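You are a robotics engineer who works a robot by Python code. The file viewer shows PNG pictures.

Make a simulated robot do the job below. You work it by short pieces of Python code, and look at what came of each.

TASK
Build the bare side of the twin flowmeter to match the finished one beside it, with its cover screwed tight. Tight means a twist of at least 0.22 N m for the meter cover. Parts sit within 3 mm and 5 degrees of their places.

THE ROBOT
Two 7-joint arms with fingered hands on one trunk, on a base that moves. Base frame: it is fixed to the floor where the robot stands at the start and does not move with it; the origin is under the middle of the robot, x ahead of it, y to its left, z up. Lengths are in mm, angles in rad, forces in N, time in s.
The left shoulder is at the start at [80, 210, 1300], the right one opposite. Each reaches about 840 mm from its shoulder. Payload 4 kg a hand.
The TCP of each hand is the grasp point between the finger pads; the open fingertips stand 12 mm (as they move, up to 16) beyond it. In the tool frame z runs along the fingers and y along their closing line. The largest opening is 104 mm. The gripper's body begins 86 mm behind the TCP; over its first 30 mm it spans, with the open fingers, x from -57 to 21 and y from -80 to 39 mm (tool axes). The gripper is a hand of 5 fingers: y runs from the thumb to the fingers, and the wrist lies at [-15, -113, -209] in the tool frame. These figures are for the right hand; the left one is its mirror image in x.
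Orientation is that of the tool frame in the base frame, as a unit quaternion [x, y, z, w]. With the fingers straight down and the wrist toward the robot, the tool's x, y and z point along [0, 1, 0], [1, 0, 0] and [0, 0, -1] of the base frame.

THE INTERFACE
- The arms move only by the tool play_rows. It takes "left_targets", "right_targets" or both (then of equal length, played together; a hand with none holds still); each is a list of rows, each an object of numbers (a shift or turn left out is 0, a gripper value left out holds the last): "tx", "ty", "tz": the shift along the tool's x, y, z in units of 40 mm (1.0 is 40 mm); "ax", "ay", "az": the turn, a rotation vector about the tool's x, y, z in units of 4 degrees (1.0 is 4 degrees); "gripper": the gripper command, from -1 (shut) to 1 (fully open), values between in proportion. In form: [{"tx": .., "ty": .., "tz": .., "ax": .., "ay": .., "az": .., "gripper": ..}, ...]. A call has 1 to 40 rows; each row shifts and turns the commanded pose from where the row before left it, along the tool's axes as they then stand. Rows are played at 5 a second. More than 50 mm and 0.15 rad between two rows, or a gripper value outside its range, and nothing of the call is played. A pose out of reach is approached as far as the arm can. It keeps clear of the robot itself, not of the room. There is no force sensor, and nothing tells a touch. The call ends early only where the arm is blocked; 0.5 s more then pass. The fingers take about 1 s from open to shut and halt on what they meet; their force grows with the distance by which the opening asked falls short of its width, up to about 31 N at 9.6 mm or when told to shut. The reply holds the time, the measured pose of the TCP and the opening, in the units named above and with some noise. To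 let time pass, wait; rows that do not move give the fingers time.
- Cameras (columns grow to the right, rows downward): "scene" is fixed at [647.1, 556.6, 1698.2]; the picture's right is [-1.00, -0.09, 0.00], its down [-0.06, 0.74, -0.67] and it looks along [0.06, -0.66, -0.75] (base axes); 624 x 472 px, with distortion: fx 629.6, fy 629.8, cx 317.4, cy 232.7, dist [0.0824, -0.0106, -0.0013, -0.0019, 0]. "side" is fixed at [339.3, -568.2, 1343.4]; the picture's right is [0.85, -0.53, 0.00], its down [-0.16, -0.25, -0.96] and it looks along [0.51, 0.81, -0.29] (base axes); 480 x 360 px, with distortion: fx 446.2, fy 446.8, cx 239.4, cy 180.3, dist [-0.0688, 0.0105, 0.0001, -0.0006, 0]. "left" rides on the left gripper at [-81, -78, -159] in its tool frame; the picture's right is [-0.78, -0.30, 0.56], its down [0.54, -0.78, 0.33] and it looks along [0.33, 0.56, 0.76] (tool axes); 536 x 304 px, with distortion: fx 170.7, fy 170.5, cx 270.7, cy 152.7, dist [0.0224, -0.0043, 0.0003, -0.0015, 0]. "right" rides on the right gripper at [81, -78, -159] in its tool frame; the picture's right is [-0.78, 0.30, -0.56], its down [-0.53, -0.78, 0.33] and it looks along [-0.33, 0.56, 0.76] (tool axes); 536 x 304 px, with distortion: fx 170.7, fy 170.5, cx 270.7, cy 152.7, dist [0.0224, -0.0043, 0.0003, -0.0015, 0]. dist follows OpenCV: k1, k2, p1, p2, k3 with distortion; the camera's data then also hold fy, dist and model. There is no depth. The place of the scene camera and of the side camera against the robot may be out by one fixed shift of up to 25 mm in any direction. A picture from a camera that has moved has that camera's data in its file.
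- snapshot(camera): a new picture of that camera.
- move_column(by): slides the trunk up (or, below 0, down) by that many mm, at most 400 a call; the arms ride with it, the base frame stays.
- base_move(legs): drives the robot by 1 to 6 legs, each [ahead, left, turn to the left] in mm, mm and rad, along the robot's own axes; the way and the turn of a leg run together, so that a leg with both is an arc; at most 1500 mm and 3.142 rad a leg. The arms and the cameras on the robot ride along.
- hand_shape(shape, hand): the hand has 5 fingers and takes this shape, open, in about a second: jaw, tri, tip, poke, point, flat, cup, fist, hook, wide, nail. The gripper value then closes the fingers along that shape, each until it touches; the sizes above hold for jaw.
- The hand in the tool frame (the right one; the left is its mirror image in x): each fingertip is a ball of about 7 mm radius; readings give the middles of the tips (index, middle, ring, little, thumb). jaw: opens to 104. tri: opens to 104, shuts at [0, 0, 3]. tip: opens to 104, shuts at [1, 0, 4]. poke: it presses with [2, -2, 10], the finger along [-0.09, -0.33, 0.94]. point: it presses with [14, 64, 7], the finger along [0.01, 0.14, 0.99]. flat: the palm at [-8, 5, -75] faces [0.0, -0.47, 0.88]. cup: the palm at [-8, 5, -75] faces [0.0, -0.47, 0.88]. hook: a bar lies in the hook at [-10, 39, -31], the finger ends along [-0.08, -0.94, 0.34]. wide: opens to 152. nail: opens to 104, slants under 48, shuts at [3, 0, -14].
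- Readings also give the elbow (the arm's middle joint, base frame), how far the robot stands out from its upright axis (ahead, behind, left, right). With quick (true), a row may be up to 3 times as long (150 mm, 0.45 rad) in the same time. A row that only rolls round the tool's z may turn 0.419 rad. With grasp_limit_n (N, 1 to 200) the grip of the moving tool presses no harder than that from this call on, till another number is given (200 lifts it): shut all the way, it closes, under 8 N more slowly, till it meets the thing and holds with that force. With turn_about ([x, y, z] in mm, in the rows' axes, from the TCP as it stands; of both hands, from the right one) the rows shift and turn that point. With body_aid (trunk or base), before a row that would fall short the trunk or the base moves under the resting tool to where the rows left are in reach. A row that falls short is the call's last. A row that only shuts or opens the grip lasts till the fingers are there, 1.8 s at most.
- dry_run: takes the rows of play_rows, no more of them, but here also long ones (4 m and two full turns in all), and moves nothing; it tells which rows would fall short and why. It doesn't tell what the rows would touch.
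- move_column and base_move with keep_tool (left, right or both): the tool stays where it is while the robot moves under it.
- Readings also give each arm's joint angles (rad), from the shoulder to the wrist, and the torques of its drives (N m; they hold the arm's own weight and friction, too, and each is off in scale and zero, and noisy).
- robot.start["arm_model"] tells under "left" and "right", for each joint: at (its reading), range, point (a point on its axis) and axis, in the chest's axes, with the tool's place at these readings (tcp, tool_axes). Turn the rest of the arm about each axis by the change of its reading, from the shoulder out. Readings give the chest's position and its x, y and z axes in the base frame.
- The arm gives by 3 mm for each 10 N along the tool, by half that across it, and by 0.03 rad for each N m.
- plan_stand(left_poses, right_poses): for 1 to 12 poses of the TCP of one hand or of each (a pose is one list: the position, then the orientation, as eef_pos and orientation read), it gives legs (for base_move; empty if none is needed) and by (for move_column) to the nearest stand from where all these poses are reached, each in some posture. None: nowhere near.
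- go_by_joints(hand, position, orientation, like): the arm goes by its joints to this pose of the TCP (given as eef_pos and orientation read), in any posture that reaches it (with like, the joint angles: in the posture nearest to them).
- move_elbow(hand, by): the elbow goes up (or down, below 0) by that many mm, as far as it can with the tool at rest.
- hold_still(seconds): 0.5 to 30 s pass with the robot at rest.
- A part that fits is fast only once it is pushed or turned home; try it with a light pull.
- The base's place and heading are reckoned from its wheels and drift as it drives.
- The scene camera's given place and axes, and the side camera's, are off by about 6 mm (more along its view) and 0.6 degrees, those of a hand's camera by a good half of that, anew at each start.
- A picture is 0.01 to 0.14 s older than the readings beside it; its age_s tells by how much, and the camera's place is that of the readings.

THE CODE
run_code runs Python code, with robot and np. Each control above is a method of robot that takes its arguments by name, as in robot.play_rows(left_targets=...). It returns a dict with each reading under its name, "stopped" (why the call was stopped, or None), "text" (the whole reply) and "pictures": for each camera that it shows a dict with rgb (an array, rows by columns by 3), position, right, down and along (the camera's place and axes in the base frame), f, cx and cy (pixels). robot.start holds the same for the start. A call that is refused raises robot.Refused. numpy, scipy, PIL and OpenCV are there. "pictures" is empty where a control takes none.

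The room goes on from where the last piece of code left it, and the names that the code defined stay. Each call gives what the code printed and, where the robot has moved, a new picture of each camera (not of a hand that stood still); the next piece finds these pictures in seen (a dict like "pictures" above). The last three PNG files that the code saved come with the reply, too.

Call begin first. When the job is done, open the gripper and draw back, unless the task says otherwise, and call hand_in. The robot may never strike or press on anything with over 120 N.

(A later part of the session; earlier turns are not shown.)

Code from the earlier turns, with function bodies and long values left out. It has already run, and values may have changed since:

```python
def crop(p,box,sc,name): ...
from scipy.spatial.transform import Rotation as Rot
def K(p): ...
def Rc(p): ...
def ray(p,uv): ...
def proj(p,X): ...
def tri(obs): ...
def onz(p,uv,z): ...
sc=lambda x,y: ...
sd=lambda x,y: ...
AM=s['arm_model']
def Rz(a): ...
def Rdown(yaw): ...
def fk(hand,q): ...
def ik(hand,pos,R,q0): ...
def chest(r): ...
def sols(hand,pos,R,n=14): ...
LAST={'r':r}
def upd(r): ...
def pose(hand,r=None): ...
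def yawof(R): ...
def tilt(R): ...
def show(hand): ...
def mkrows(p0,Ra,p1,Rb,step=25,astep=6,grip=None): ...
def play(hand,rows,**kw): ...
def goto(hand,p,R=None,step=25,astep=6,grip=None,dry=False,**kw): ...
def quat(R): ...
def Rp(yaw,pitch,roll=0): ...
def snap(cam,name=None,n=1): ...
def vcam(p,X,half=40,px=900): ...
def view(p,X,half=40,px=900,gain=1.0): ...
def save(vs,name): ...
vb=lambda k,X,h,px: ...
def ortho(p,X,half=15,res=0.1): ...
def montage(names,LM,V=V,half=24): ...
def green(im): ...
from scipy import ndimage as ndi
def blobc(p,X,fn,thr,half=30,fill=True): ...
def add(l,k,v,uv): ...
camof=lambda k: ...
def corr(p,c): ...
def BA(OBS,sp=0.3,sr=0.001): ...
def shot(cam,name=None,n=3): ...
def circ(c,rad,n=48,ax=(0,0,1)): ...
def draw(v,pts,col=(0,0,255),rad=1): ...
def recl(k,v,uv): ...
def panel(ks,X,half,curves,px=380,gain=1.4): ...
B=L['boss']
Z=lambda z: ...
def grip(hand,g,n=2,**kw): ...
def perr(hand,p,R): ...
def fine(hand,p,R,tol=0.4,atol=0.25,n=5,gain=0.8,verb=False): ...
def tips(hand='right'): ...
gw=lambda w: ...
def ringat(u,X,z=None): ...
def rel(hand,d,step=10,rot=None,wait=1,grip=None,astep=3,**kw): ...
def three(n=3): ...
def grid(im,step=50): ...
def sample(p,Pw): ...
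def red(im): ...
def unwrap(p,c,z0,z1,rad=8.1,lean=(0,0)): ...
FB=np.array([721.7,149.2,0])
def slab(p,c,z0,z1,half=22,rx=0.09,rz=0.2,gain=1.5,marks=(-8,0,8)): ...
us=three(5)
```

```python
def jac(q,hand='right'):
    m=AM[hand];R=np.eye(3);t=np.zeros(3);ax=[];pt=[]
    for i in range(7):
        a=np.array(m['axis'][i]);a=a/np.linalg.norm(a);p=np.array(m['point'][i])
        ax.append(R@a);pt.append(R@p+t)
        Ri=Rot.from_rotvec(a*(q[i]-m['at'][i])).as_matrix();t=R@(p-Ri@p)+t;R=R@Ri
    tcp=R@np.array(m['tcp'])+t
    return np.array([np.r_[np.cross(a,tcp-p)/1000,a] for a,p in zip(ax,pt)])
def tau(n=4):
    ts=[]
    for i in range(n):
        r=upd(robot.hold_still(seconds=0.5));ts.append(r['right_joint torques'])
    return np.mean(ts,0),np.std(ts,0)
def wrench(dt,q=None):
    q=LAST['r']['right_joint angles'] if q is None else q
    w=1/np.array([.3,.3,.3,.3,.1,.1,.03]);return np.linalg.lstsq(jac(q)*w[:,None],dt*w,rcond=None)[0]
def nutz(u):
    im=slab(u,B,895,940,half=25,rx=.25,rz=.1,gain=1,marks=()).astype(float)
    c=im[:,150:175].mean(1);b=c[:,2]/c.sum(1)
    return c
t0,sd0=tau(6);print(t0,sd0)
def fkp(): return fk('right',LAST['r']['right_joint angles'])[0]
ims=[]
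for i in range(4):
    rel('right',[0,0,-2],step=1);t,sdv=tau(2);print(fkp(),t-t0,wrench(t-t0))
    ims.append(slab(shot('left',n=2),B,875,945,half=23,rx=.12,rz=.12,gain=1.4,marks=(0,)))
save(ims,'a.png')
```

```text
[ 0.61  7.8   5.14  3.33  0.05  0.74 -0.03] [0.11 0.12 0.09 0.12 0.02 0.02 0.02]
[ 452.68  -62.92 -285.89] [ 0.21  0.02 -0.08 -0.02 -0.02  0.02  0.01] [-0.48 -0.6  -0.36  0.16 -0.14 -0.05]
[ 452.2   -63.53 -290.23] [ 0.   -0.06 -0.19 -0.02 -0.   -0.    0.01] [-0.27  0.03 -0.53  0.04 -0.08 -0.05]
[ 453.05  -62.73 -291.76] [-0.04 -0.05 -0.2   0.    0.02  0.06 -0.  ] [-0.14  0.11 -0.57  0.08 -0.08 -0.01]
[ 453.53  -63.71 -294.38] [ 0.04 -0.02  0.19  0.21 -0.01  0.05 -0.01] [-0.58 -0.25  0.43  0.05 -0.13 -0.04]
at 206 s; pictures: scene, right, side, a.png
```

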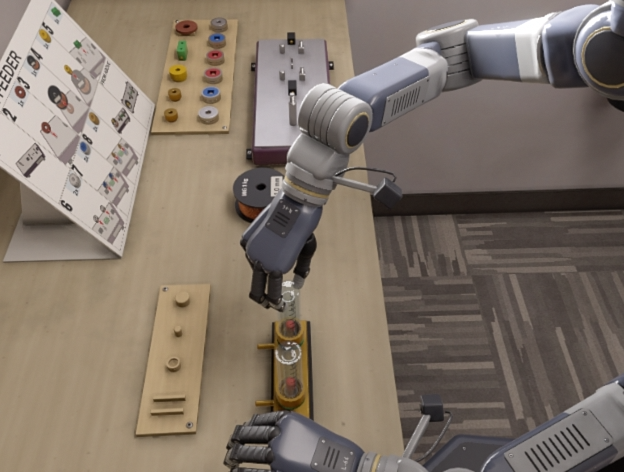

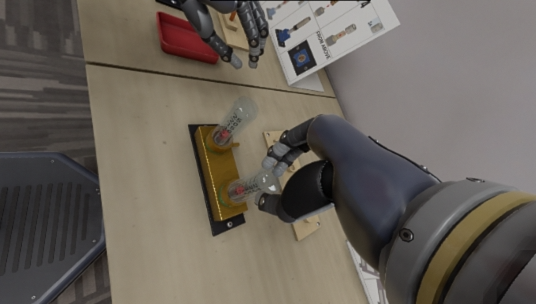

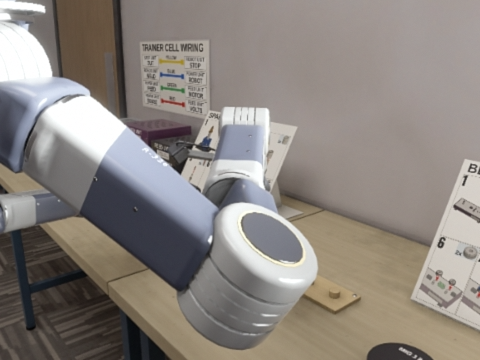

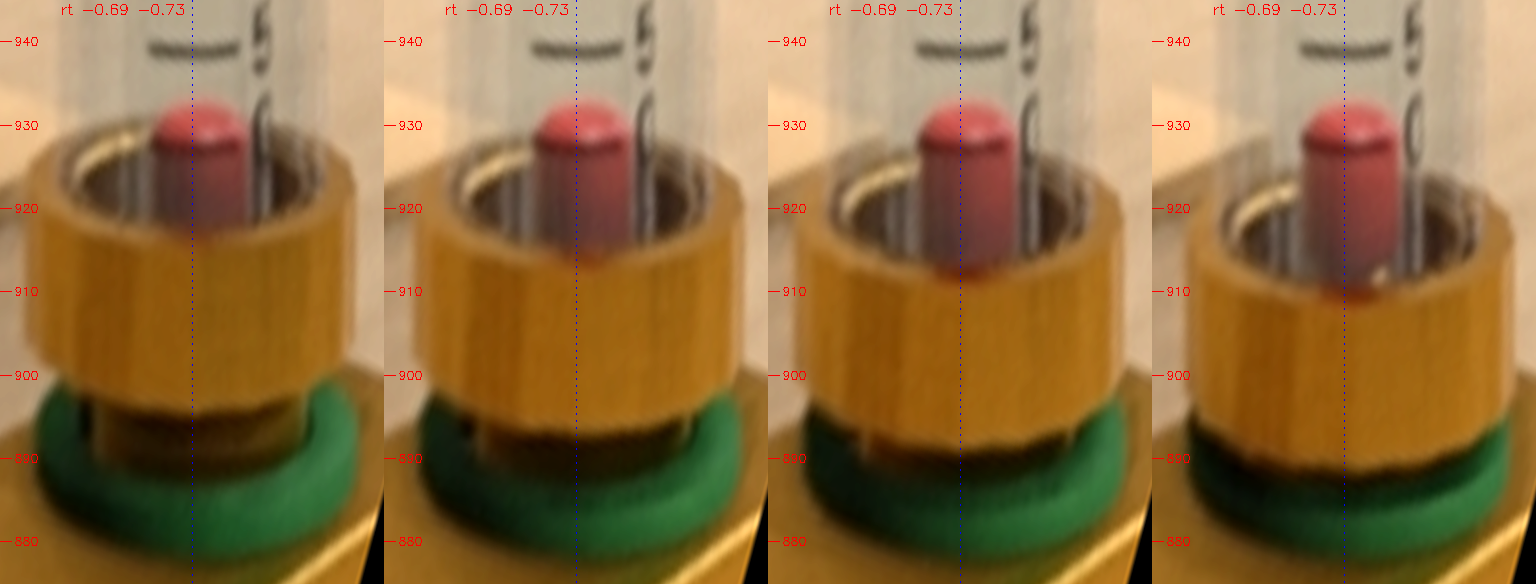

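```python
ims=[]
for i in range(3):
    rel('right',[0,0,-1],step=1);t,sdv=tau(2);w=wrench(t-t0);print(fkp(),t-t0,w)
    ims.append(slab(shot('left',n=2),B,875,945,half=23,rx=.12,rz=.12,gain=1.4,marks=(0,)))
    if w[2]<-4: break
ims.append(slab(shot('left',n=2),FB,875,945,half=23,rx=.12,rz=.12,gain=1.4,marks=(0,)))
save(ims,'a.png')
```

```text
[ 452.89  -63.14 -295.41] [-0.23 -0.22 -0.1   0.21  0.03  0.2  -0.02] [-0.48  0.54 -0.61  0.12 -0.23 -0.04]
[ 453.71  -64.4  -295.81] [-0.13 -0.48 -0.66 -0.14  0.04 -0.11 -0.01] [-0.62  0.17 -2.1   0.11 -0.15 -0.03]
[ 452.13  -63.65 -295.64] [-0.43 -1.   -1.63  0.05  0.42 -0.63  0.04] [-2.49  0.23 -3.02 -0.03  0.   -0.02]
at 210 s; pictures: scene, side, a.png
```

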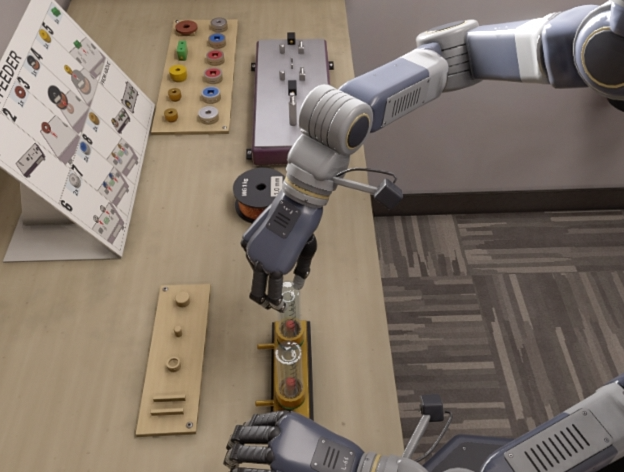

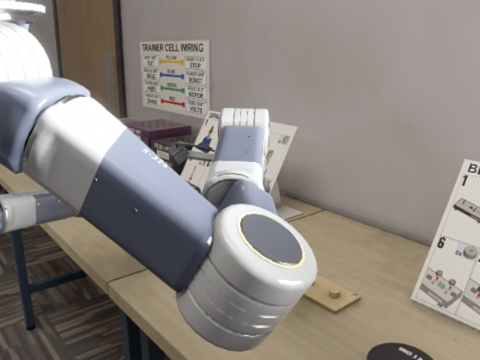

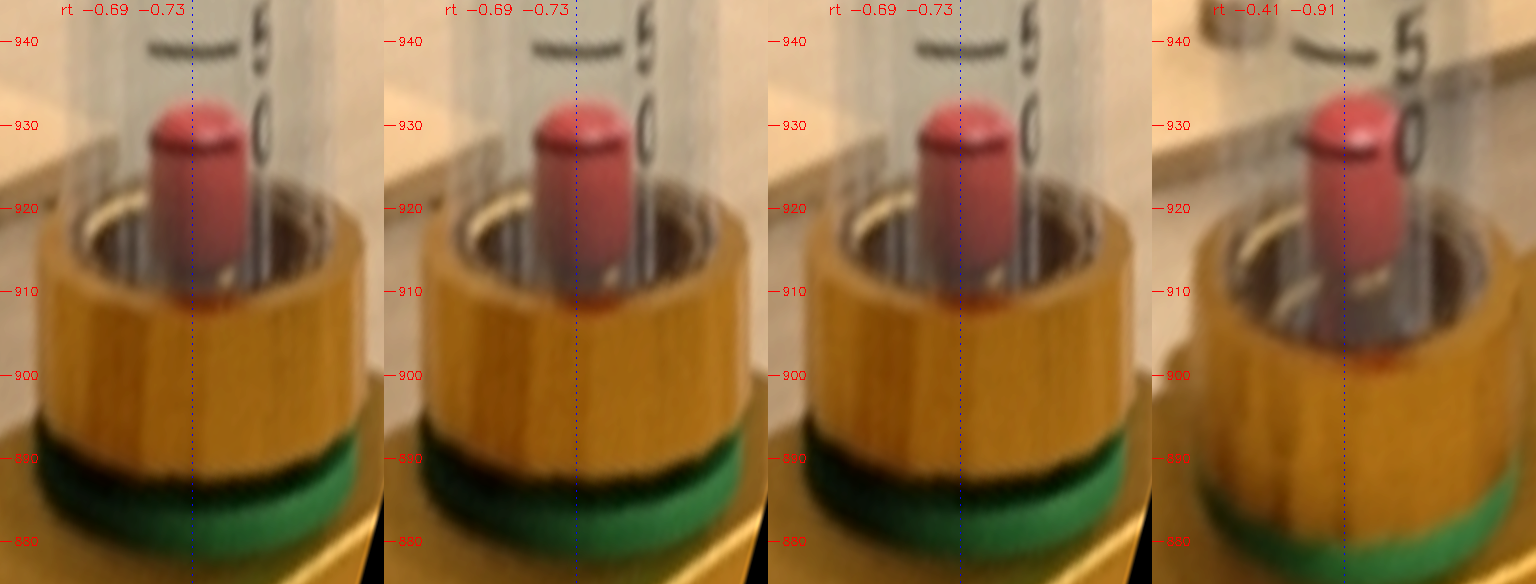

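```python
def turn(deg,dz=0,per=5,c=(0,0.9,0),**kw):
    n=int(np.ceil(abs(deg)/per));R=pose('right')[1]
    rows=[dict(az=deg/n/4,tz=dz/n/40) for i in range(n)]+[dict(tx=0.0)]
    return play('right',rows,turn_about=list(c),**kw)
print(robot.dry_run(right_targets=[dict(az=1.25)]*20)['text'])
ims=[];tot=0
for i in range(4):
    turn(18,0.12);tot+=18;t,sdv=tau(2);print(tot,'yaw %.1f'%yawof(pose('right')[1]),fkp(),t,LAST['r']['right_joint angles'],LAST['r']['right_fingertips'][:2],LAST['r']['right_fingertips'][4])
    ims.append(slab(shot('left',n=2),B,875,1030,half=30,rx=.16,rz=.18,gain=1.4,marks=(0,)))
    if abs(t[6]-t0[6])>0.2: break
save(ims,'a.png')
```

```text
every row is in reach
right fingertips at the last pose, as now bent (base frame): [[752.0, 51.0, 996.0], [740.0, 39.0, 996.0], [712.0, 46.0, 1065.0], [703.0, 38.0, 1070.0], [718.0, 74.0, 997.0]]
18 yaw 36.8 [ 452.93  -63.97 -296.18] [0.02 6.45 3.66 3.45 0.09 0.41 0.01] [0.784, 0.97, -1.503, 1.911, 0.759, -1.22, 0.405] [[8.3, 19.1, 4.2], [-9.0, 18.3, 4.3]] [-0.4, -21.1, 3.5]
36 yaw 19.0 [ 453.    -64.06 -297.77] [ 0.09  6.08  3.31  3.27 -0.1   0.3   0.04] [0.703, 0.904, -1.491, 1.95, 0.506, -1.398, 0.768] [[8.3, 19.1, 4.2], [-9.0, 18.3, 4.3]] [-0.4, -21.1, 3.5]
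54 yaw 1.0 [ 452.43  -63.27 -295.62] [-0.7   5.96  2.89  3.72 -0.13  0.63  0.1 ] [0.553, 0.874, -1.449, 1.939, 0.326, -1.634, 1.093] [[8.3, 19.1, 4.2], [-9.0, 18.3, 4.3]] [-0.4, -21.1, 3.5]
72 yaw -17.1 [ 451.67  -63.28 -296.79] [-0.54  6.69  2.96  3.87 -0.16  0.46  0.06] [0.394, 0.853, -1.382, 1.873, 0.22, -1.852, 1.368] [[8.3, 19.1, 4.2], [-9.0, 18.3, 4.3]] [-0.7, -19.9, 2.9]
at 219 s; pictures: scene, right, side, a.png
```

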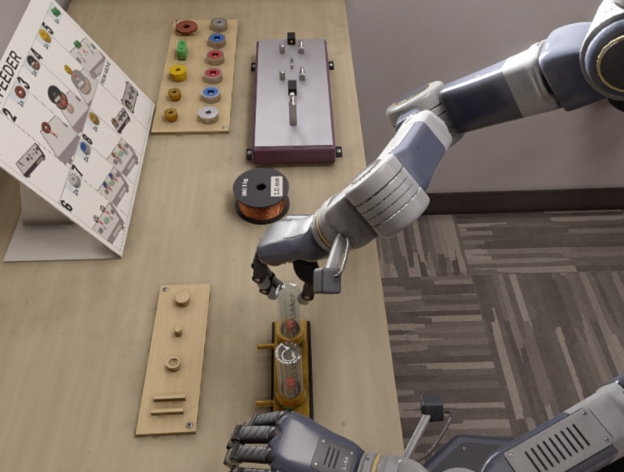

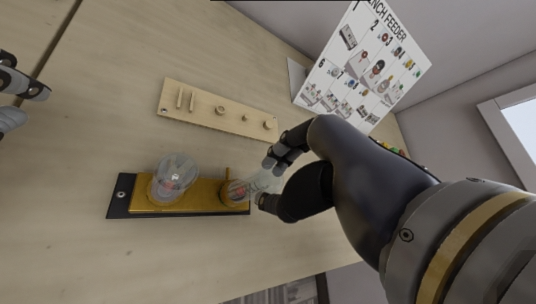

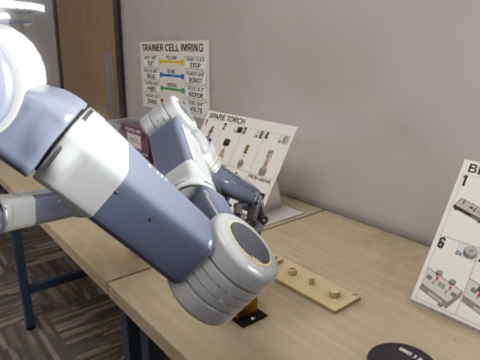

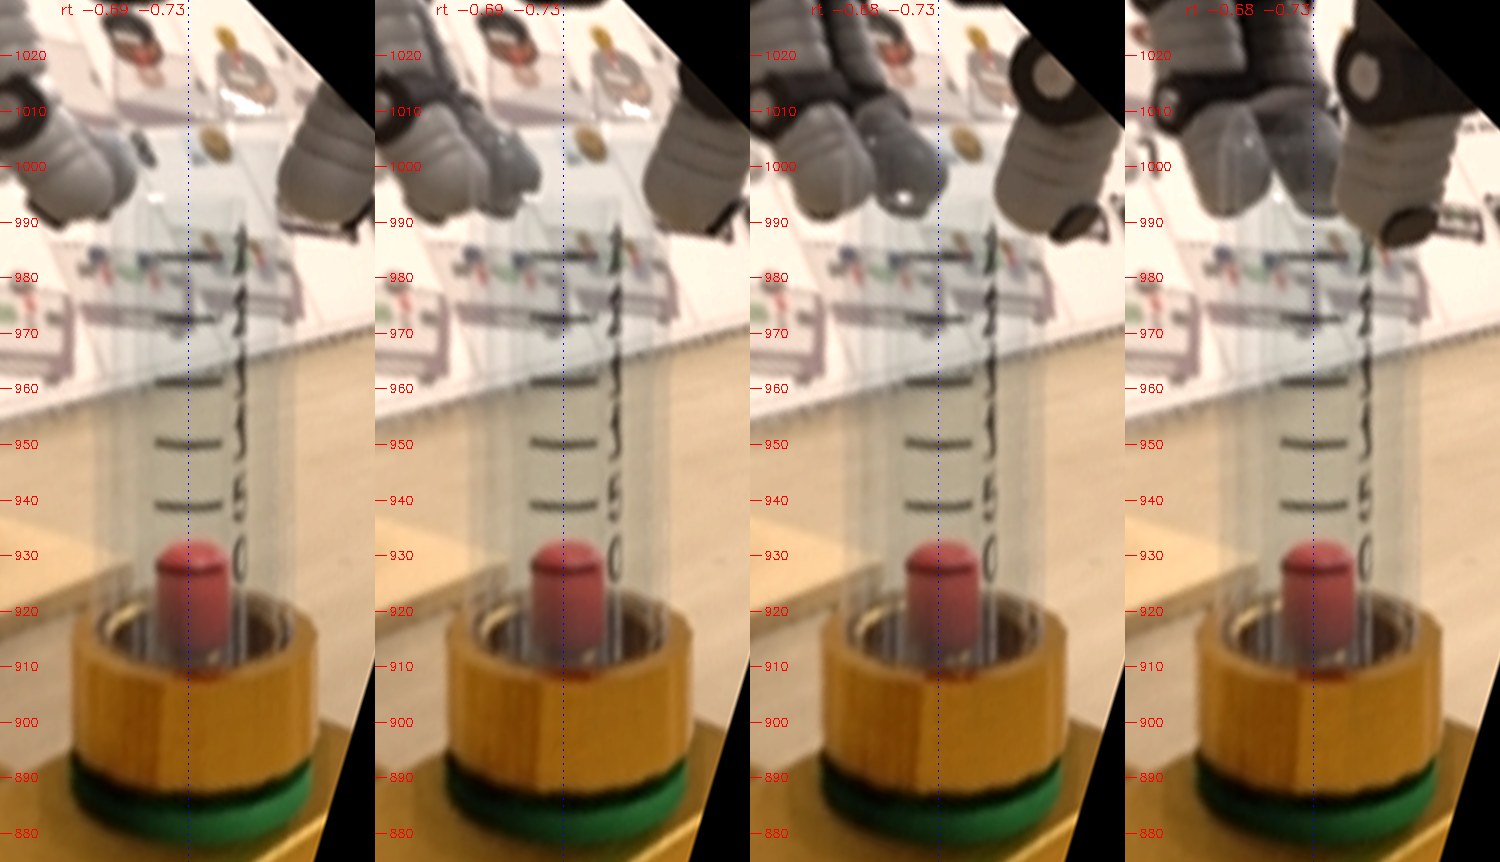

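```python
def nutedge(u,c=None):
    c=B if c is None else c
    im=slab(u,c,878,900,half=10,rx=.25,rz=.05,gain=1,marks=()).astype(float)[:,40:70]
    rr=im[...,0].mean(1);rr=ndi.gaussian_filter1d(rr,3);g=np.diff(rr);i=np.argmin(g[40:]) +40
    gg=ndi.gaussian_filter1d(im[...,0].mean(1),3);j=np.argmax(np.diff(gg)[i+40:])+i+40
    return round(900-i*.05,2),round(900-j*.05,2)
u=shot('left');print(nutedge(u))
grip('right',gw(46),3,grasp_limit_n=200);t,sdv=tau(3);print('free',t,fkp())
print(nutedge(shot('left')))
print(robot.dry_run(right_targets=[dict(az=-1.25)]*20)['text'])
turn(-97,0,per=7);show('right');print(fkp())
us=three(2)
save([panel(us,B+Z(997),55,[circ(B+Z(997),15.5,24)],520,1.3)],'a.png')
```

```text
(np.float64(887.4), np.float64(883.85))
free [ 0.66  7.51  3.73  3.55 -0.73 -0.12 -0.05] [ 451.57  -62.49 -298.12]
(np.float64(886.35), np.float64(882.7))
every row is in reach
right fingertips at the last pose, as now bent (base frame): [[729.0, 91.0, 996.0], [746.0, 89.0, 996.0], [757.0, 50.0, 1055.0], [767.0, 48.0, 1062.0], [729.0, 30.0, 997.0]]
right pos [ 733.2   58.6 1000.5] yaw 79.8 z [    2.    -2. -1000.] w 46.4 q [0.747, 1.101, -1.452, 1.632, 1.463, -1.164, -0.621] elb [538.5, -283.2, 1161.3] t 226.3
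[ 452.75  -63.32 -297.21]
at 226 s; pictures: scene, right, side, a.png
```

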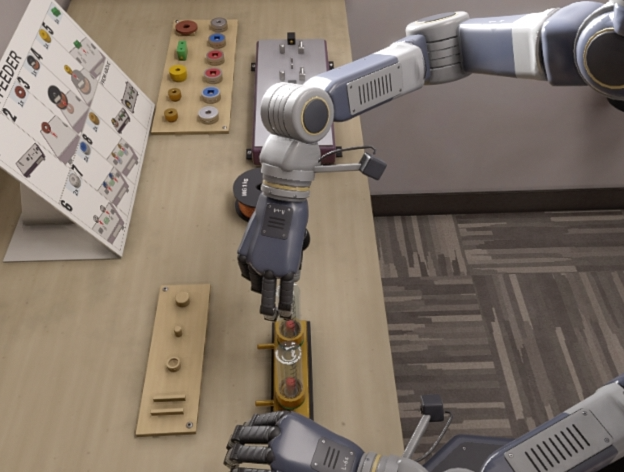

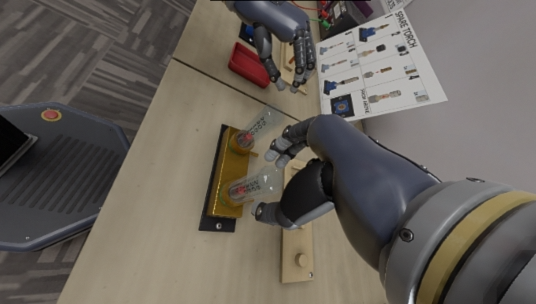

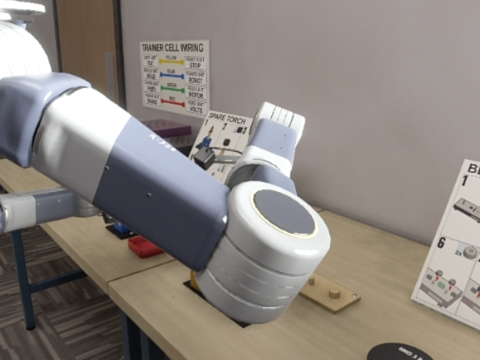

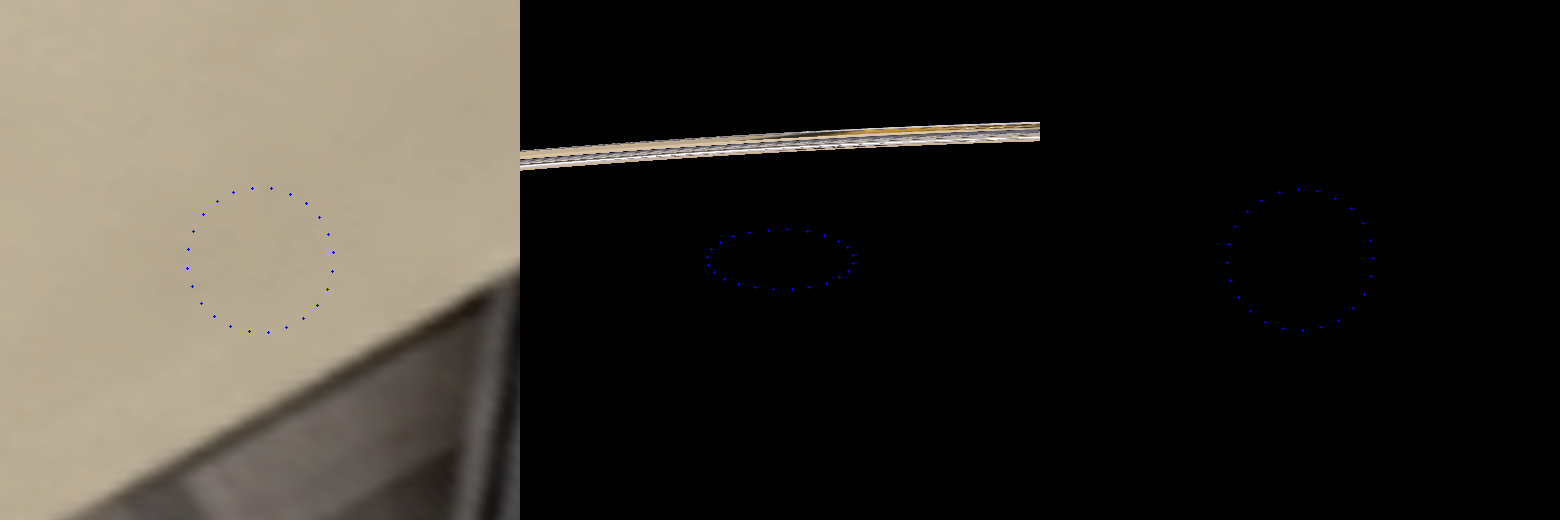

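```python
LP=shot('left')
def lshot(n=2):
    u=dict(LP);u['rgb']=shot('left',n=n)['rgb'];return u
def stroke(steps,lim=14,stop=0.25,dzp=2.5):
    r=grip('right',-1,2,grasp_limit_n=6);r=play('right',[dict(gripper=-1.0),dict(tx=0.0)],grasp_limit_n=lim)
    t,_=tau(2);print('gripped',r['right_width'],t,r['right_fingertips'][:2],r['right_fingertips'][4])
    ims=[];global tot
    for d in steps:
        turn(d,dzp*d/360);tot+=d;t,sdv=tau(2);u=lshot();r=LAST['r']
        print(tot,'yaw %.1f'%yawof(pose('right')[1]),fkp(),t,nutedge(u),r['right_fingertips'][:2],r['right_fingertips'][4])
        ims.append(slab(u,B,875,935,half=23,rx=.125,rz=.125,gain=1.5,marks=(0,)))
        if t[6]+0.04>stop: print('torque stop');break
    return ims
print('free',tau(2)[0],nutedge(lshot()))
save(stroke([24,24,24,25]),'a.png')
```

```text
free [ 0.91  8.68  4.88  3.12  0.42  0.43 -0.04] (np.float64(886.3), np.float64(882.7))
gripped 24.7 [ 0.56  8.93  5.26  2.8   0.41  0.49 -0.03] [[8.6, 20.6, 4.4], [-8.0, 19.0, 3.9]] [-0.2, -20.7, 3.3]
96 yaw 55.9 [ 453.46  -62.97 -297.78] [ 0.69  8.09  5.66  2.88 -0.27  1.28 -0.05] (np.float64(886.25), np.float64(882.65)) [[9.2, 18.9, 5.1], [-10.1, 18.5, 3.1]] [-0.2, -20.7, 3.3]
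120 yaw 31.7 [ 453.01  -63.27 -296.36] [ 0.27  7.33  5.17  3.53 -0.59  0.91  0.02] (np.float64(886.15), np.float64(882.7)) [[9.2, 18.9, 5.1], [-10.1, 18.5, 3.1]] [-1.0, -20.0, 2.8]
144 yaw 7.9 [ 452.09  -62.8  -298.6 ] [ 0.18  7.51  4.35  4.01 -0.71  0.58  0.04] (np.float64(886.0), np.float64(882.75)) [[9.2, 18.9, 5.1], [-10.1, 18.5, 3.1]] [-1.0, -20.0, 2.8]
169 yaw -17.4 [ 453.05  -63.37 -298.98] [ 0.21  7.66  3.87  3.13 -0.73  0.56  0.08] (np.float64(885.85), np.float64(882.75)) [[7.7, 19.7, 4.3], [-9.0, 18.0, 4.3]] [0.3, -21.0, 2.4]
at 241 s; pictures: scene, right, side, a.png
```

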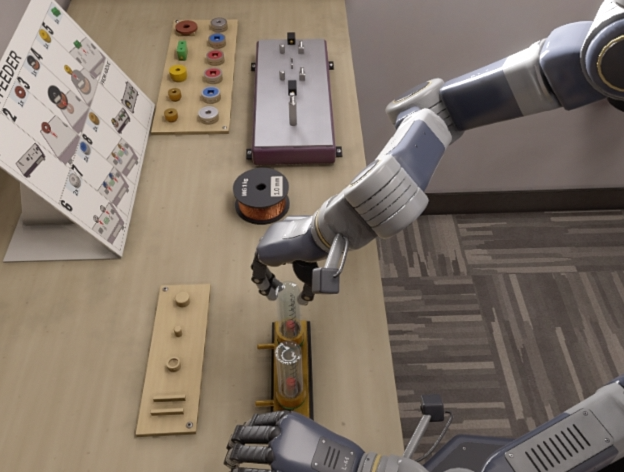

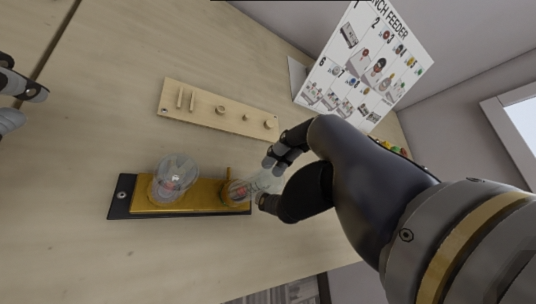

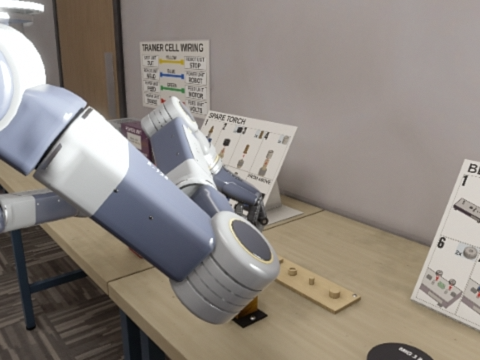

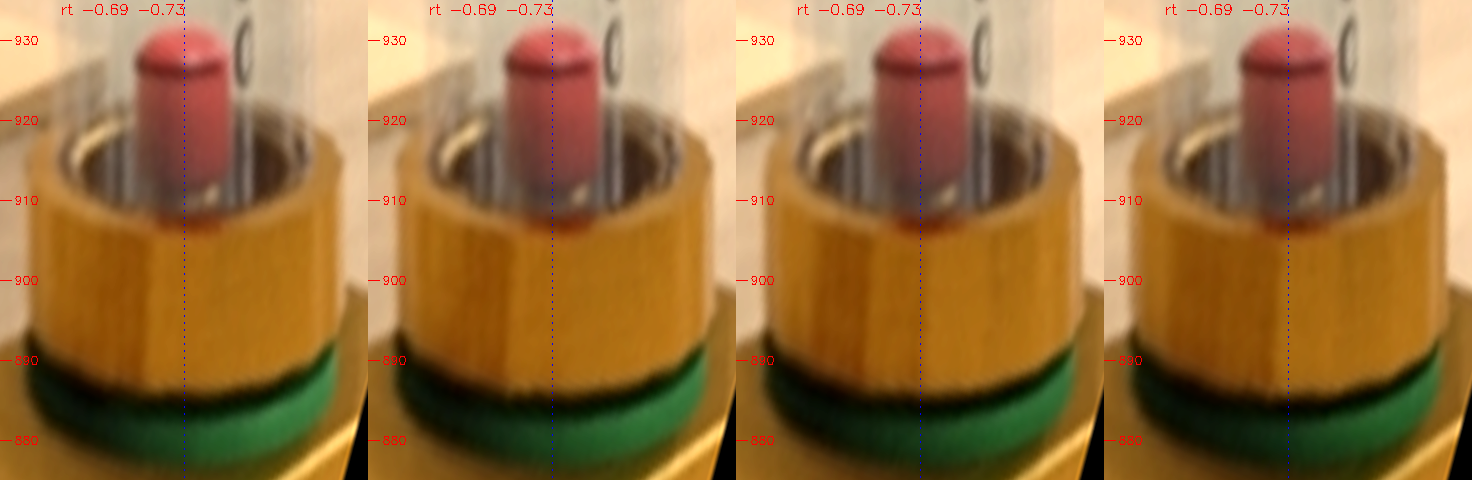

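```python
def back(to=80):
    grip('right',gw(46),2,grasp_limit_n=200);t,_=tau(2);print('free',t,nutedge(lshot()))
    turn(-(to-yawof(pose('right')[1])),0,per=7);print('back',fkp(),'yaw %.1f'%yawof(pose('right')[1]))
ims=[]
for k in range(2):
    back();a=stroke([24,24,24,25],dzp=2.0);ims+=[a[len(a)//2-1],a[-1]]
    if len(a)<4 or LAST['r']['right_joint torques'][6]>0.2: break
save(ims,'a.png')
```

```text
free [ 0.62  7.62  3.58  3.62 -0.71 -0.11 -0.04] (np.float64(885.85), np.float64(882.8))
back [ 453.    -64.55 -297.86] yaw 80.1
gripped 24.6 [ 0.77  8.25  4.62  2.96  0.53  0.06 -0.01] [[9.2, 19.1, 3.7], [-8.3, 18.7, 4.2]] [-0.7, -19.2, 3.6]
193 yaw 56.3 [ 453.22  -63.92 -298.18] [0.34 7.87 5.25 3.2  0.2  0.91 0.01] (np.float64(885.7), np.float64(882.7)) [[9.2, 19.1, 3.7], [-7.9, 19.1, 4.3]] [1.9, -19.9, 2.1]
217 yaw 32.3 [ 452.09  -63.55 -298.35] [ 0.48  7.62  5.96  4.09 -0.58  1.1   0.06] (np.float64(885.6), np.float64(882.65)) [[8.7, 19.2, 2.9], [-7.9, 19.1, 4.3]] [0.5, -21.1, 3.2]
241 yaw 7.9 [ 451.92  -62.67 -296.74] [-0.18  7.8   5.45  4.67 -1.    1.2   0.16] (np.float64(885.35), np.float64(882.65)) [[8.7, 19.2, 2.9], [-8.9, 18.1, 4.3]] [0.5, -21.1, 3.3]
266 yaw -17.1 [ 451.7   -62.87 -297.78] [-0.47  8.66  4.77  4.78 -0.93  0.66  0.12] (np.float64(885.25), np.float64(882.6)) [[8.7, 19.2, 2.9], [-9.4, 18.9, 4.6]] [0.1, -20.2, 3.4]
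free [ 0.59  7.86  3.82  3.49 -0.74 -0.16 -0.03] (np.float64(885.45), np.float64(882.8))
back [ 452.28  -62.79 -295.63] yaw 80.1
gripped 24.6 [ 0.72  9.03  5.22  2.58  0.3   0.53 -0.06] [[8.7, 19.5, 3.6], [-9.4, 18.8, 3.5]] [-0.4, -20.7, 3.1]
290 yaw 56.4 [ 453.01  -64.11 -296.62] [ 1.43  8.81  5.77  2.16 -0.51  0.76 -0.11] (np.float64(885.3), np.float64(882.8)) [[8.7, 19.5, 3.6], [-9.4, 18.8, 3.5]] [-0.4, -20.7, 3.1]
314 yaw 32.1 [ 452.07  -63.47 -297.26] [ 0.55  7.84  4.92  3.25 -0.47  0.61 -0.06] (np.float64(885.2), np.float64(882.7)) [[8.4, 18.6, 2.5], [-9.8, 19.1, 2.6]] [-1.5, -20.2, 2.9]
338 yaw 8.3 [ 452.34  -63.86 -297.19] [ 0.68  7.45  4.37  3.52 -0.7   0.17 -0.02] (np.float64(885.15), np.float64(882.75)) [[7.2, 19.1, 3.2], [-8.1, 19.2, 4.5]] [0.2, -20.3, 2.6]
363 yaw -16.7 [ 451.87  -62.91 -297.05] [ 0.16  8.09  4.09  3.83 -0.67  0.1   0.01] (np.float64(884.95), np.float64(882.65)) [[7.2, 19.1, 3.2], [-7.3, 19.4, 4.2]] [0.2, -20.3, 2.6]
at 280 s; pictures: scene, side, a.png
```

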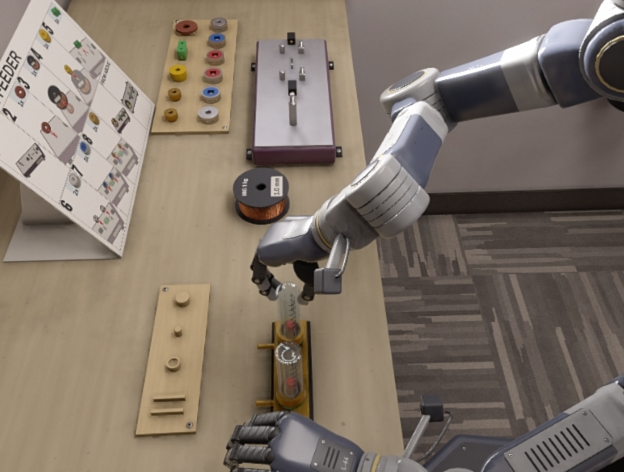

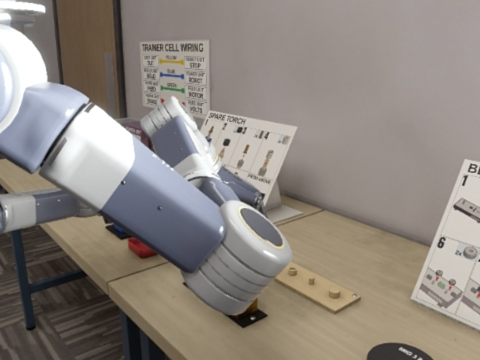

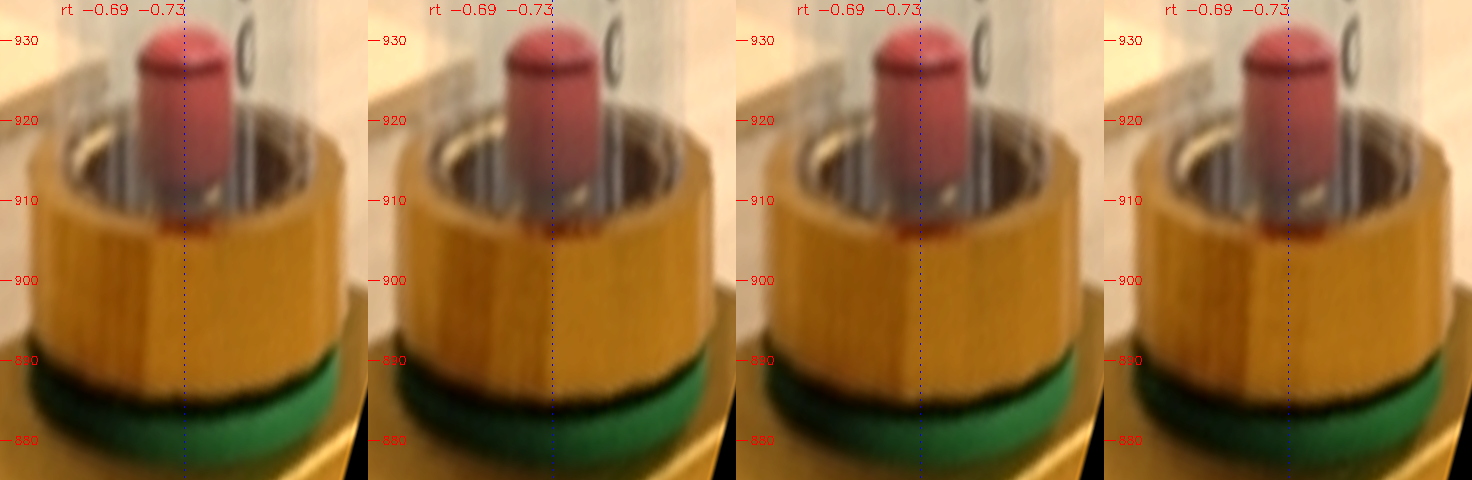

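```python
BASE={}
def back2():
    grip('right',gw(46),2,grasp_limit_n=200);t,_=tau(3);y=yawof(pose('right')[1]);BASE.setdefault(round(y),[]).append(t);print('free',round(y),t,nutedge(lshot()))
    for yt in (8,32,56,80):
        y=yawof(pose('right')[1])
        if yt-y<5: continue
        turn(-(yt-y),0,per=7);t,_=tau(3);BASE.setdefault(yt,[]).append(t);print('free',yt,t,LAST['r']['right_joint angles'])
def base(y):
    ks=sorted(BASE);M=np.array([np.mean(BASE[k],0) for k in ks]);return np.array([np.interp(y,ks,M[:,j]) for j in range(7)])
def stroke(steps,lim=14,stop=0.25,dzp=1.5,close=True):
    global tot
    if close:
        r=grip('right',-1,2,grasp_limit_n=6);r=play('right',[dict(gripper=-1.0),dict(tx=0.0)],grasp_limit_n=lim)
        t,_=tau(2);print('gripped',r['right_width'],wrench(t-base(yawof(pose('right')[1]))))
    ims=[];hit=False
    for d in steps:
        turn(d,dzp*d/360);tot+=d;t,sdv=tau(3);u=lshot();r=LAST['r'];y=yawof(pose('right')[1]);w=wrench(t-base(y))
        print(tot,'yaw %.1f'%y,'t7 %.2f'%t[6],'W',w,'edge',nutedge(u)[0],r['right_fingertips'][:2],r['right_fingertips'][4])
        ims.append(slab(u,B,875,935,half=23,rx=.125,rz=.125,gain=1.5,marks=(0,)))
        if -w[5]>stop: print('torque stop');hit=True;break
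    return ims,hit
back2();ims,hit=stroke([24,24,24,25]);save(ims,'a.png')
```

```text
free -17 [ 0.61  7.67  3.69  3.32 -0.71 -0.16 -0.04] (np.float64(885.1), np.float64(882.7))
free 8 [ 0.52  7.12  4.26  3.32 -0.67  0.14 -0.03] [0.627, 0.96, -1.538, 1.957, 0.422, -1.506, 1.056]
free 32 [ 0.66  7.33  4.59  3.13 -0.39  0.4  -0.01] [0.775, 1.054, -1.578, 1.927, 0.733, -1.19, 0.588]
free 56 [ 0.75  7.82  4.93  2.84  0.01  0.6  -0.03] [0.82, 1.145, -1.587, 1.813, 1.147, -1.009, -0.002]
free 80 [ 0.69  8.67  5.21  2.76  0.41  0.42 -0.04] [0.759, 1.164, -1.52, 1.637, 1.52, -1.094, -0.62]
gripped 23.2 [ 0.94 -1.27  0.08 -0.01  0.08  0.02]
387 yaw 55.7 t7 -0.10 W [ 2.34 -1.75  0.84  0.    0.1   0.04] edge 884.95 [[9.1, 19.1, 3.5], [-8.7, 18.6, 3.5]] [0.1, -20.5, 3.0]
411 yaw 32.0 t7 -0.09 W [ 0.81 -2.47  1.23  0.06  0.11  0.09] edge 884.9 [[9.1, 19.1, 3.5], [-7.8, 17.6, 4.2]] [0.1, -20.5, 3.0]
435 yaw 7.7 t7 -0.10 W [-2.1  -2.24  1.81 -0.06  0.19 -0.03] edge 884.8 [[9.1, 18.9, 3.3], [-7.2, 19.7, 3.9]] [1.1, -19.6, 3.0]
460 yaw -17.2 t7 -0.08 W [ 0.33 -0.52  2.28 -0.29  0.35 -0.21] edge 884.8 [[8.3, 19.4, 4.3], [-8.3, 17.6, 4.1]] [-0.1, -21.3, 3.6]
at 309 s; pictures: scene, side, a.png
```

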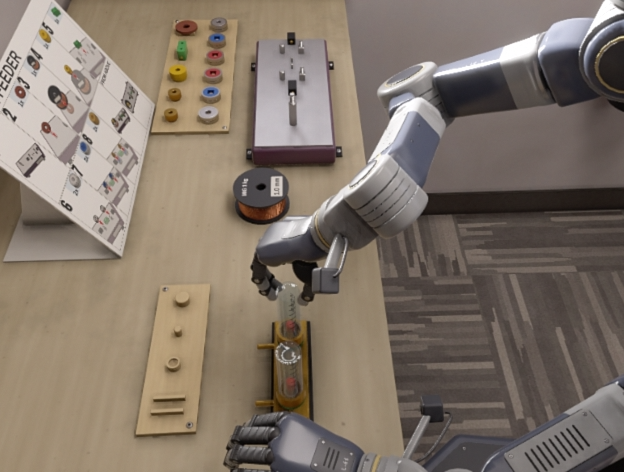

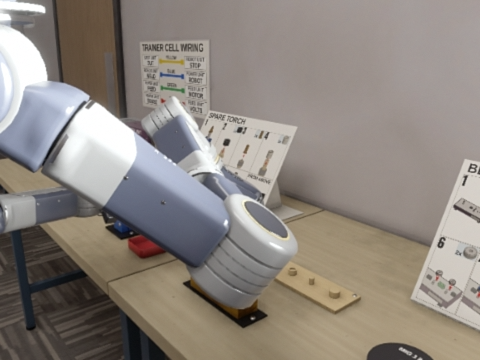

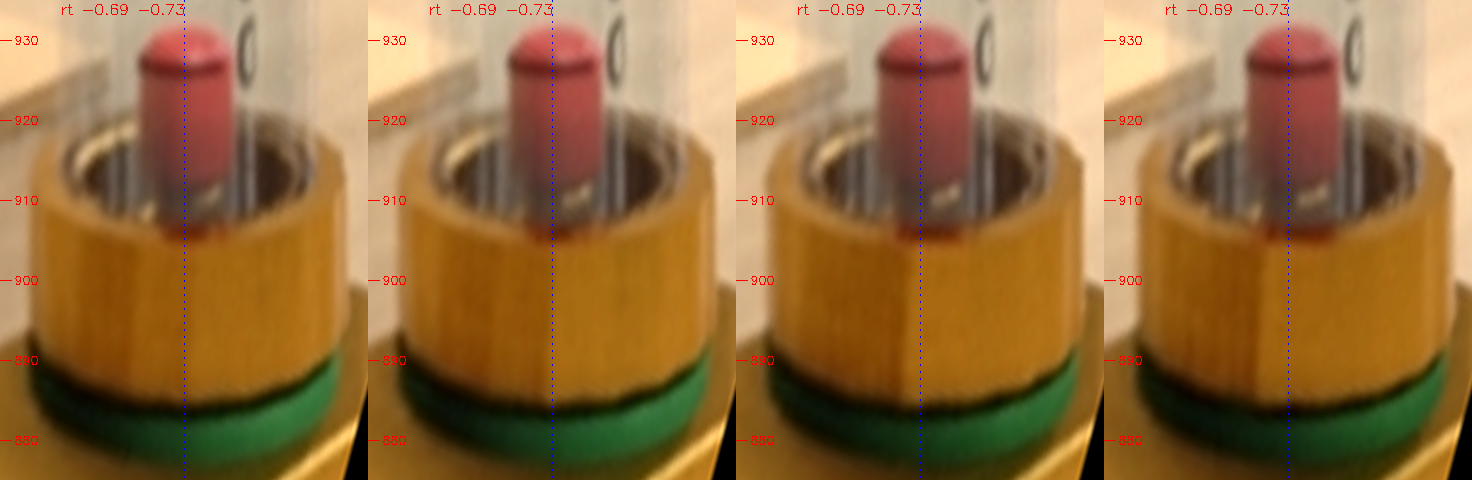

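```python
def edges(u,c=None):
    c=B if c is None else c
    im=slab(u,c,870,900,half=10,rx=.25,rz=.05,gain=1,marks=()).astype(float)[:,35:65].mean(1)
    R_=ndi.gaussian_filter1d(im[:,0],4);d=np.diff(R_);i=np.argmin(d[40:])+40;j=np.argmax(d[i+60:])+i+60
    return round(900-i*.05,2),round(900-j*.05,2),round((j-i)*.05,2)
u=lshot(4);print('mine',edges(u),'finished',edges(u,FB))
nutedge=lambda u,c=None:(edges(u,c)[2],)
back2();ims,hit=stroke([24,24,24,25],dzp=3.5,stop=0.3);save(ims,'a.png')
```

```text
mine (np.float64(884.7), np.float64(870.35), np.float64(14.35)) finished (np.float64(879.7), np.float64(870.35), np.float64(9.35))
free -17 [ 0.53  7.85  3.94  3.33 -0.73 -0.19 -0.03] (np.float64(14.25),)
free 8 [ 0.5   7.07  4.17  3.37 -0.69  0.12 -0.03] [0.63, 0.993, -1.559, 1.951, 0.45, -1.485, 1.08]
free 32 [ 0.59  7.12  4.6   3.08 -0.4   0.42 -0.04] [0.773, 1.073, -1.593, 1.929, 0.73, -1.182, 0.613]
free 56 [ 0.53  7.82  4.87  2.64  0.03  0.59 -0.04] [0.815, 1.164, -1.597, 1.806, 1.169, -0.995, -0.003]
free 80 [0.43 8.75 5.27 2.53 0.42 0.4  0.01] [0.754, 1.19, -1.536, 1.63, 1.548, -1.079, -0.621]
gripped 24.8 [-0.9  -0.23  0.13  0.18 -0.14 -0.09]
484 yaw 56.2 t7 -0.03 W [ 1.18 -0.02  1.85 -0.05  0.23  0.11] edge 14.05 [[9.2, 20.0, 4.6], [-8.8, 19.0, 3.6]] [1.4, -21.2, 2.9]
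508 yaw 32.1 t7 0.01 W [ 0.96  1.56 -1.61 -0.09  0.16  0.01] edge 13.95 [[7.7, 19.2, 3.9], [-9.0, 18.3, 2.5]] [0.1, -21.3, 3.8]
532 yaw 8.0 t7 0.04 W [ 1.8   1.42  1.32 -0.09  0.22 -0.03] edge 13.85 [[7.7, 19.2, 3.9], [-7.4, 18.8, 3.0]] [0.1, -21.3, 3.8]
557 yaw -17.2 t7 0.13 W [ 3.66  3.86  0.8  -0.08  0.16 -0.03] edge 13.65 [[9.2, 18.1, 4.1], [-8.9, 17.6, 2.9]] [0.4, -20.8, 3.1]
at 339 s; pictures: scene, side, a.png
```

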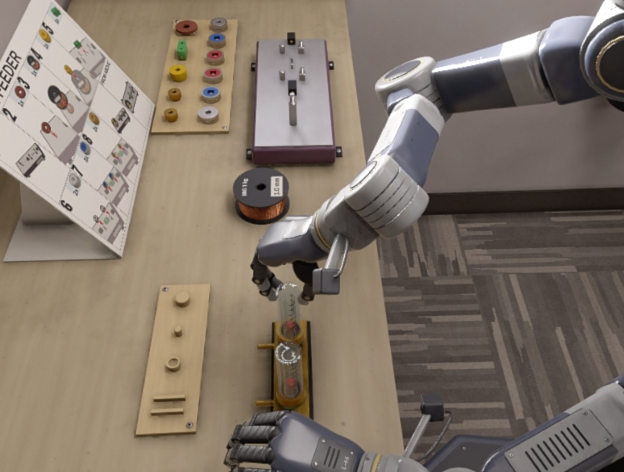

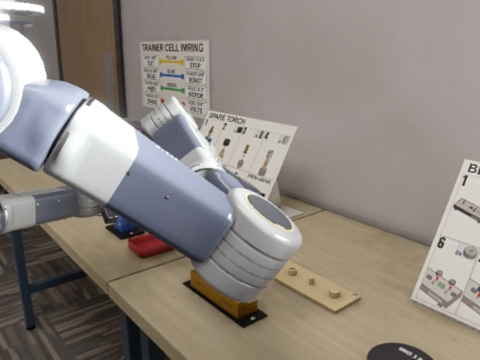

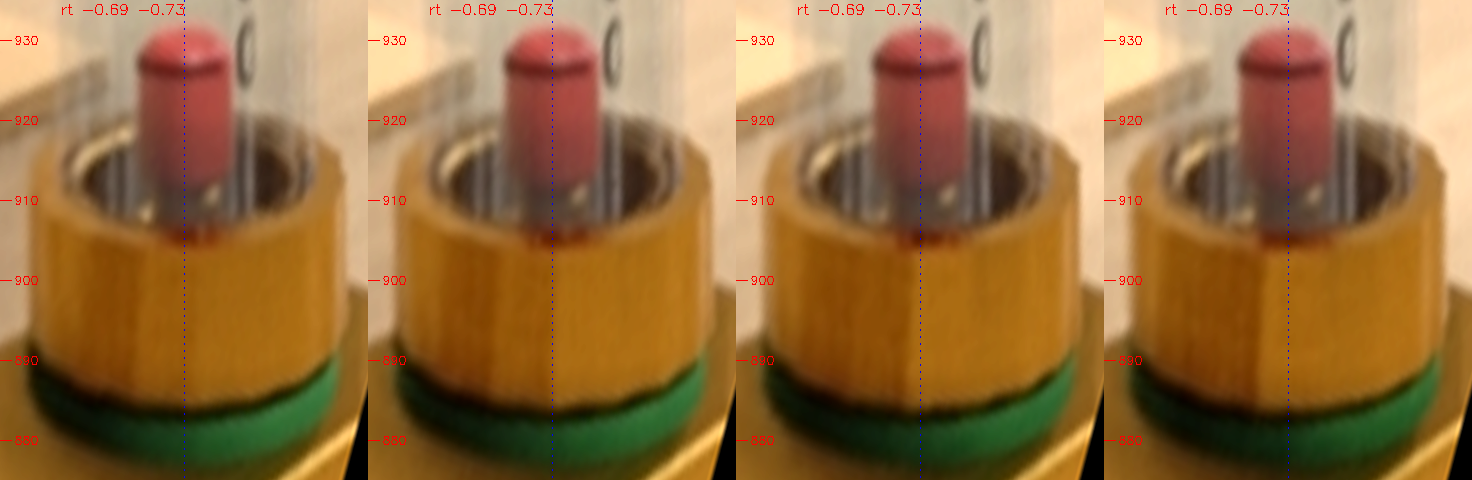

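```python
for k in list(BASE): BASE[k]=BASE[k][-1:]
back2();ims,hit=stroke([24,24,24,25],dzp=2,stop=0.3);save(ims,'a.png')
```

```text
free -17 [ 0.76  7.99  3.89  3.11 -0.75 -0.24 -0.06] (np.float64(13.9),)
free 8 [ 0.54  7.27  4.13  3.19 -0.68  0.09 -0.02] [0.628, 1.018, -1.576, 1.948, 0.469, -1.473, 1.105]
free 32 [ 0.7   7.43  4.74  2.96 -0.4   0.45 -0.01] [0.773, 1.107, -1.614, 1.927, 0.749, -1.154, 0.63]
free 56 [ 0.64  8.04  5.18  2.6  -0.    0.61 -0.03] [0.813, 1.21, -1.628, 1.81, 1.194, -0.955, 0.023]
free 80 [ 0.59  8.97  5.09  2.5   0.41  0.45 -0.05] [0.754, 1.229, -1.567, 1.634, 1.578, -1.045, -0.613]
gripped 24.0 [ 1.43 -2.14  0.6   0.03  0.13  0.08]
581 yaw 55.8 t7 -0.05 W [-0.5  -3.08  1.58 -0.05  0.27  0.09] edge 13.9 [[8.9, 17.4, 3.1], [-8.5, 19.1, 5.2]] [-0.9, -20.9, 3.1]
605 yaw 31.7 t7 -0.08 W [-1.6  -1.71  0.19 -0.36  0.27 -0.11] edge 13.8 [[8.9, 17.4, 3.1], [-8.5, 19.1, 5.2]] [-0.9, -20.9, 3.1]
629 yaw 8.0 t7 -0.09 W [-1.01 -1.86  1.02 -0.11  0.38 -0.05] edge 13.65 [[8.9, 17.4, 3.1], [-8.5, 19.1, 5.2]] [0.2, -21.3, 3.1]
654 yaw -17.2 t7 -0.06 W [-2.06  1.36 -0.77 -0.15  0.03 -0.11] edge 13.5 [[8.7, 16.9, 3.5], [-7.6, 17.6, 4.1]] [-0.3, -21.2, 3.7]
at 368 s; pictures: scene, side, a.png
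```

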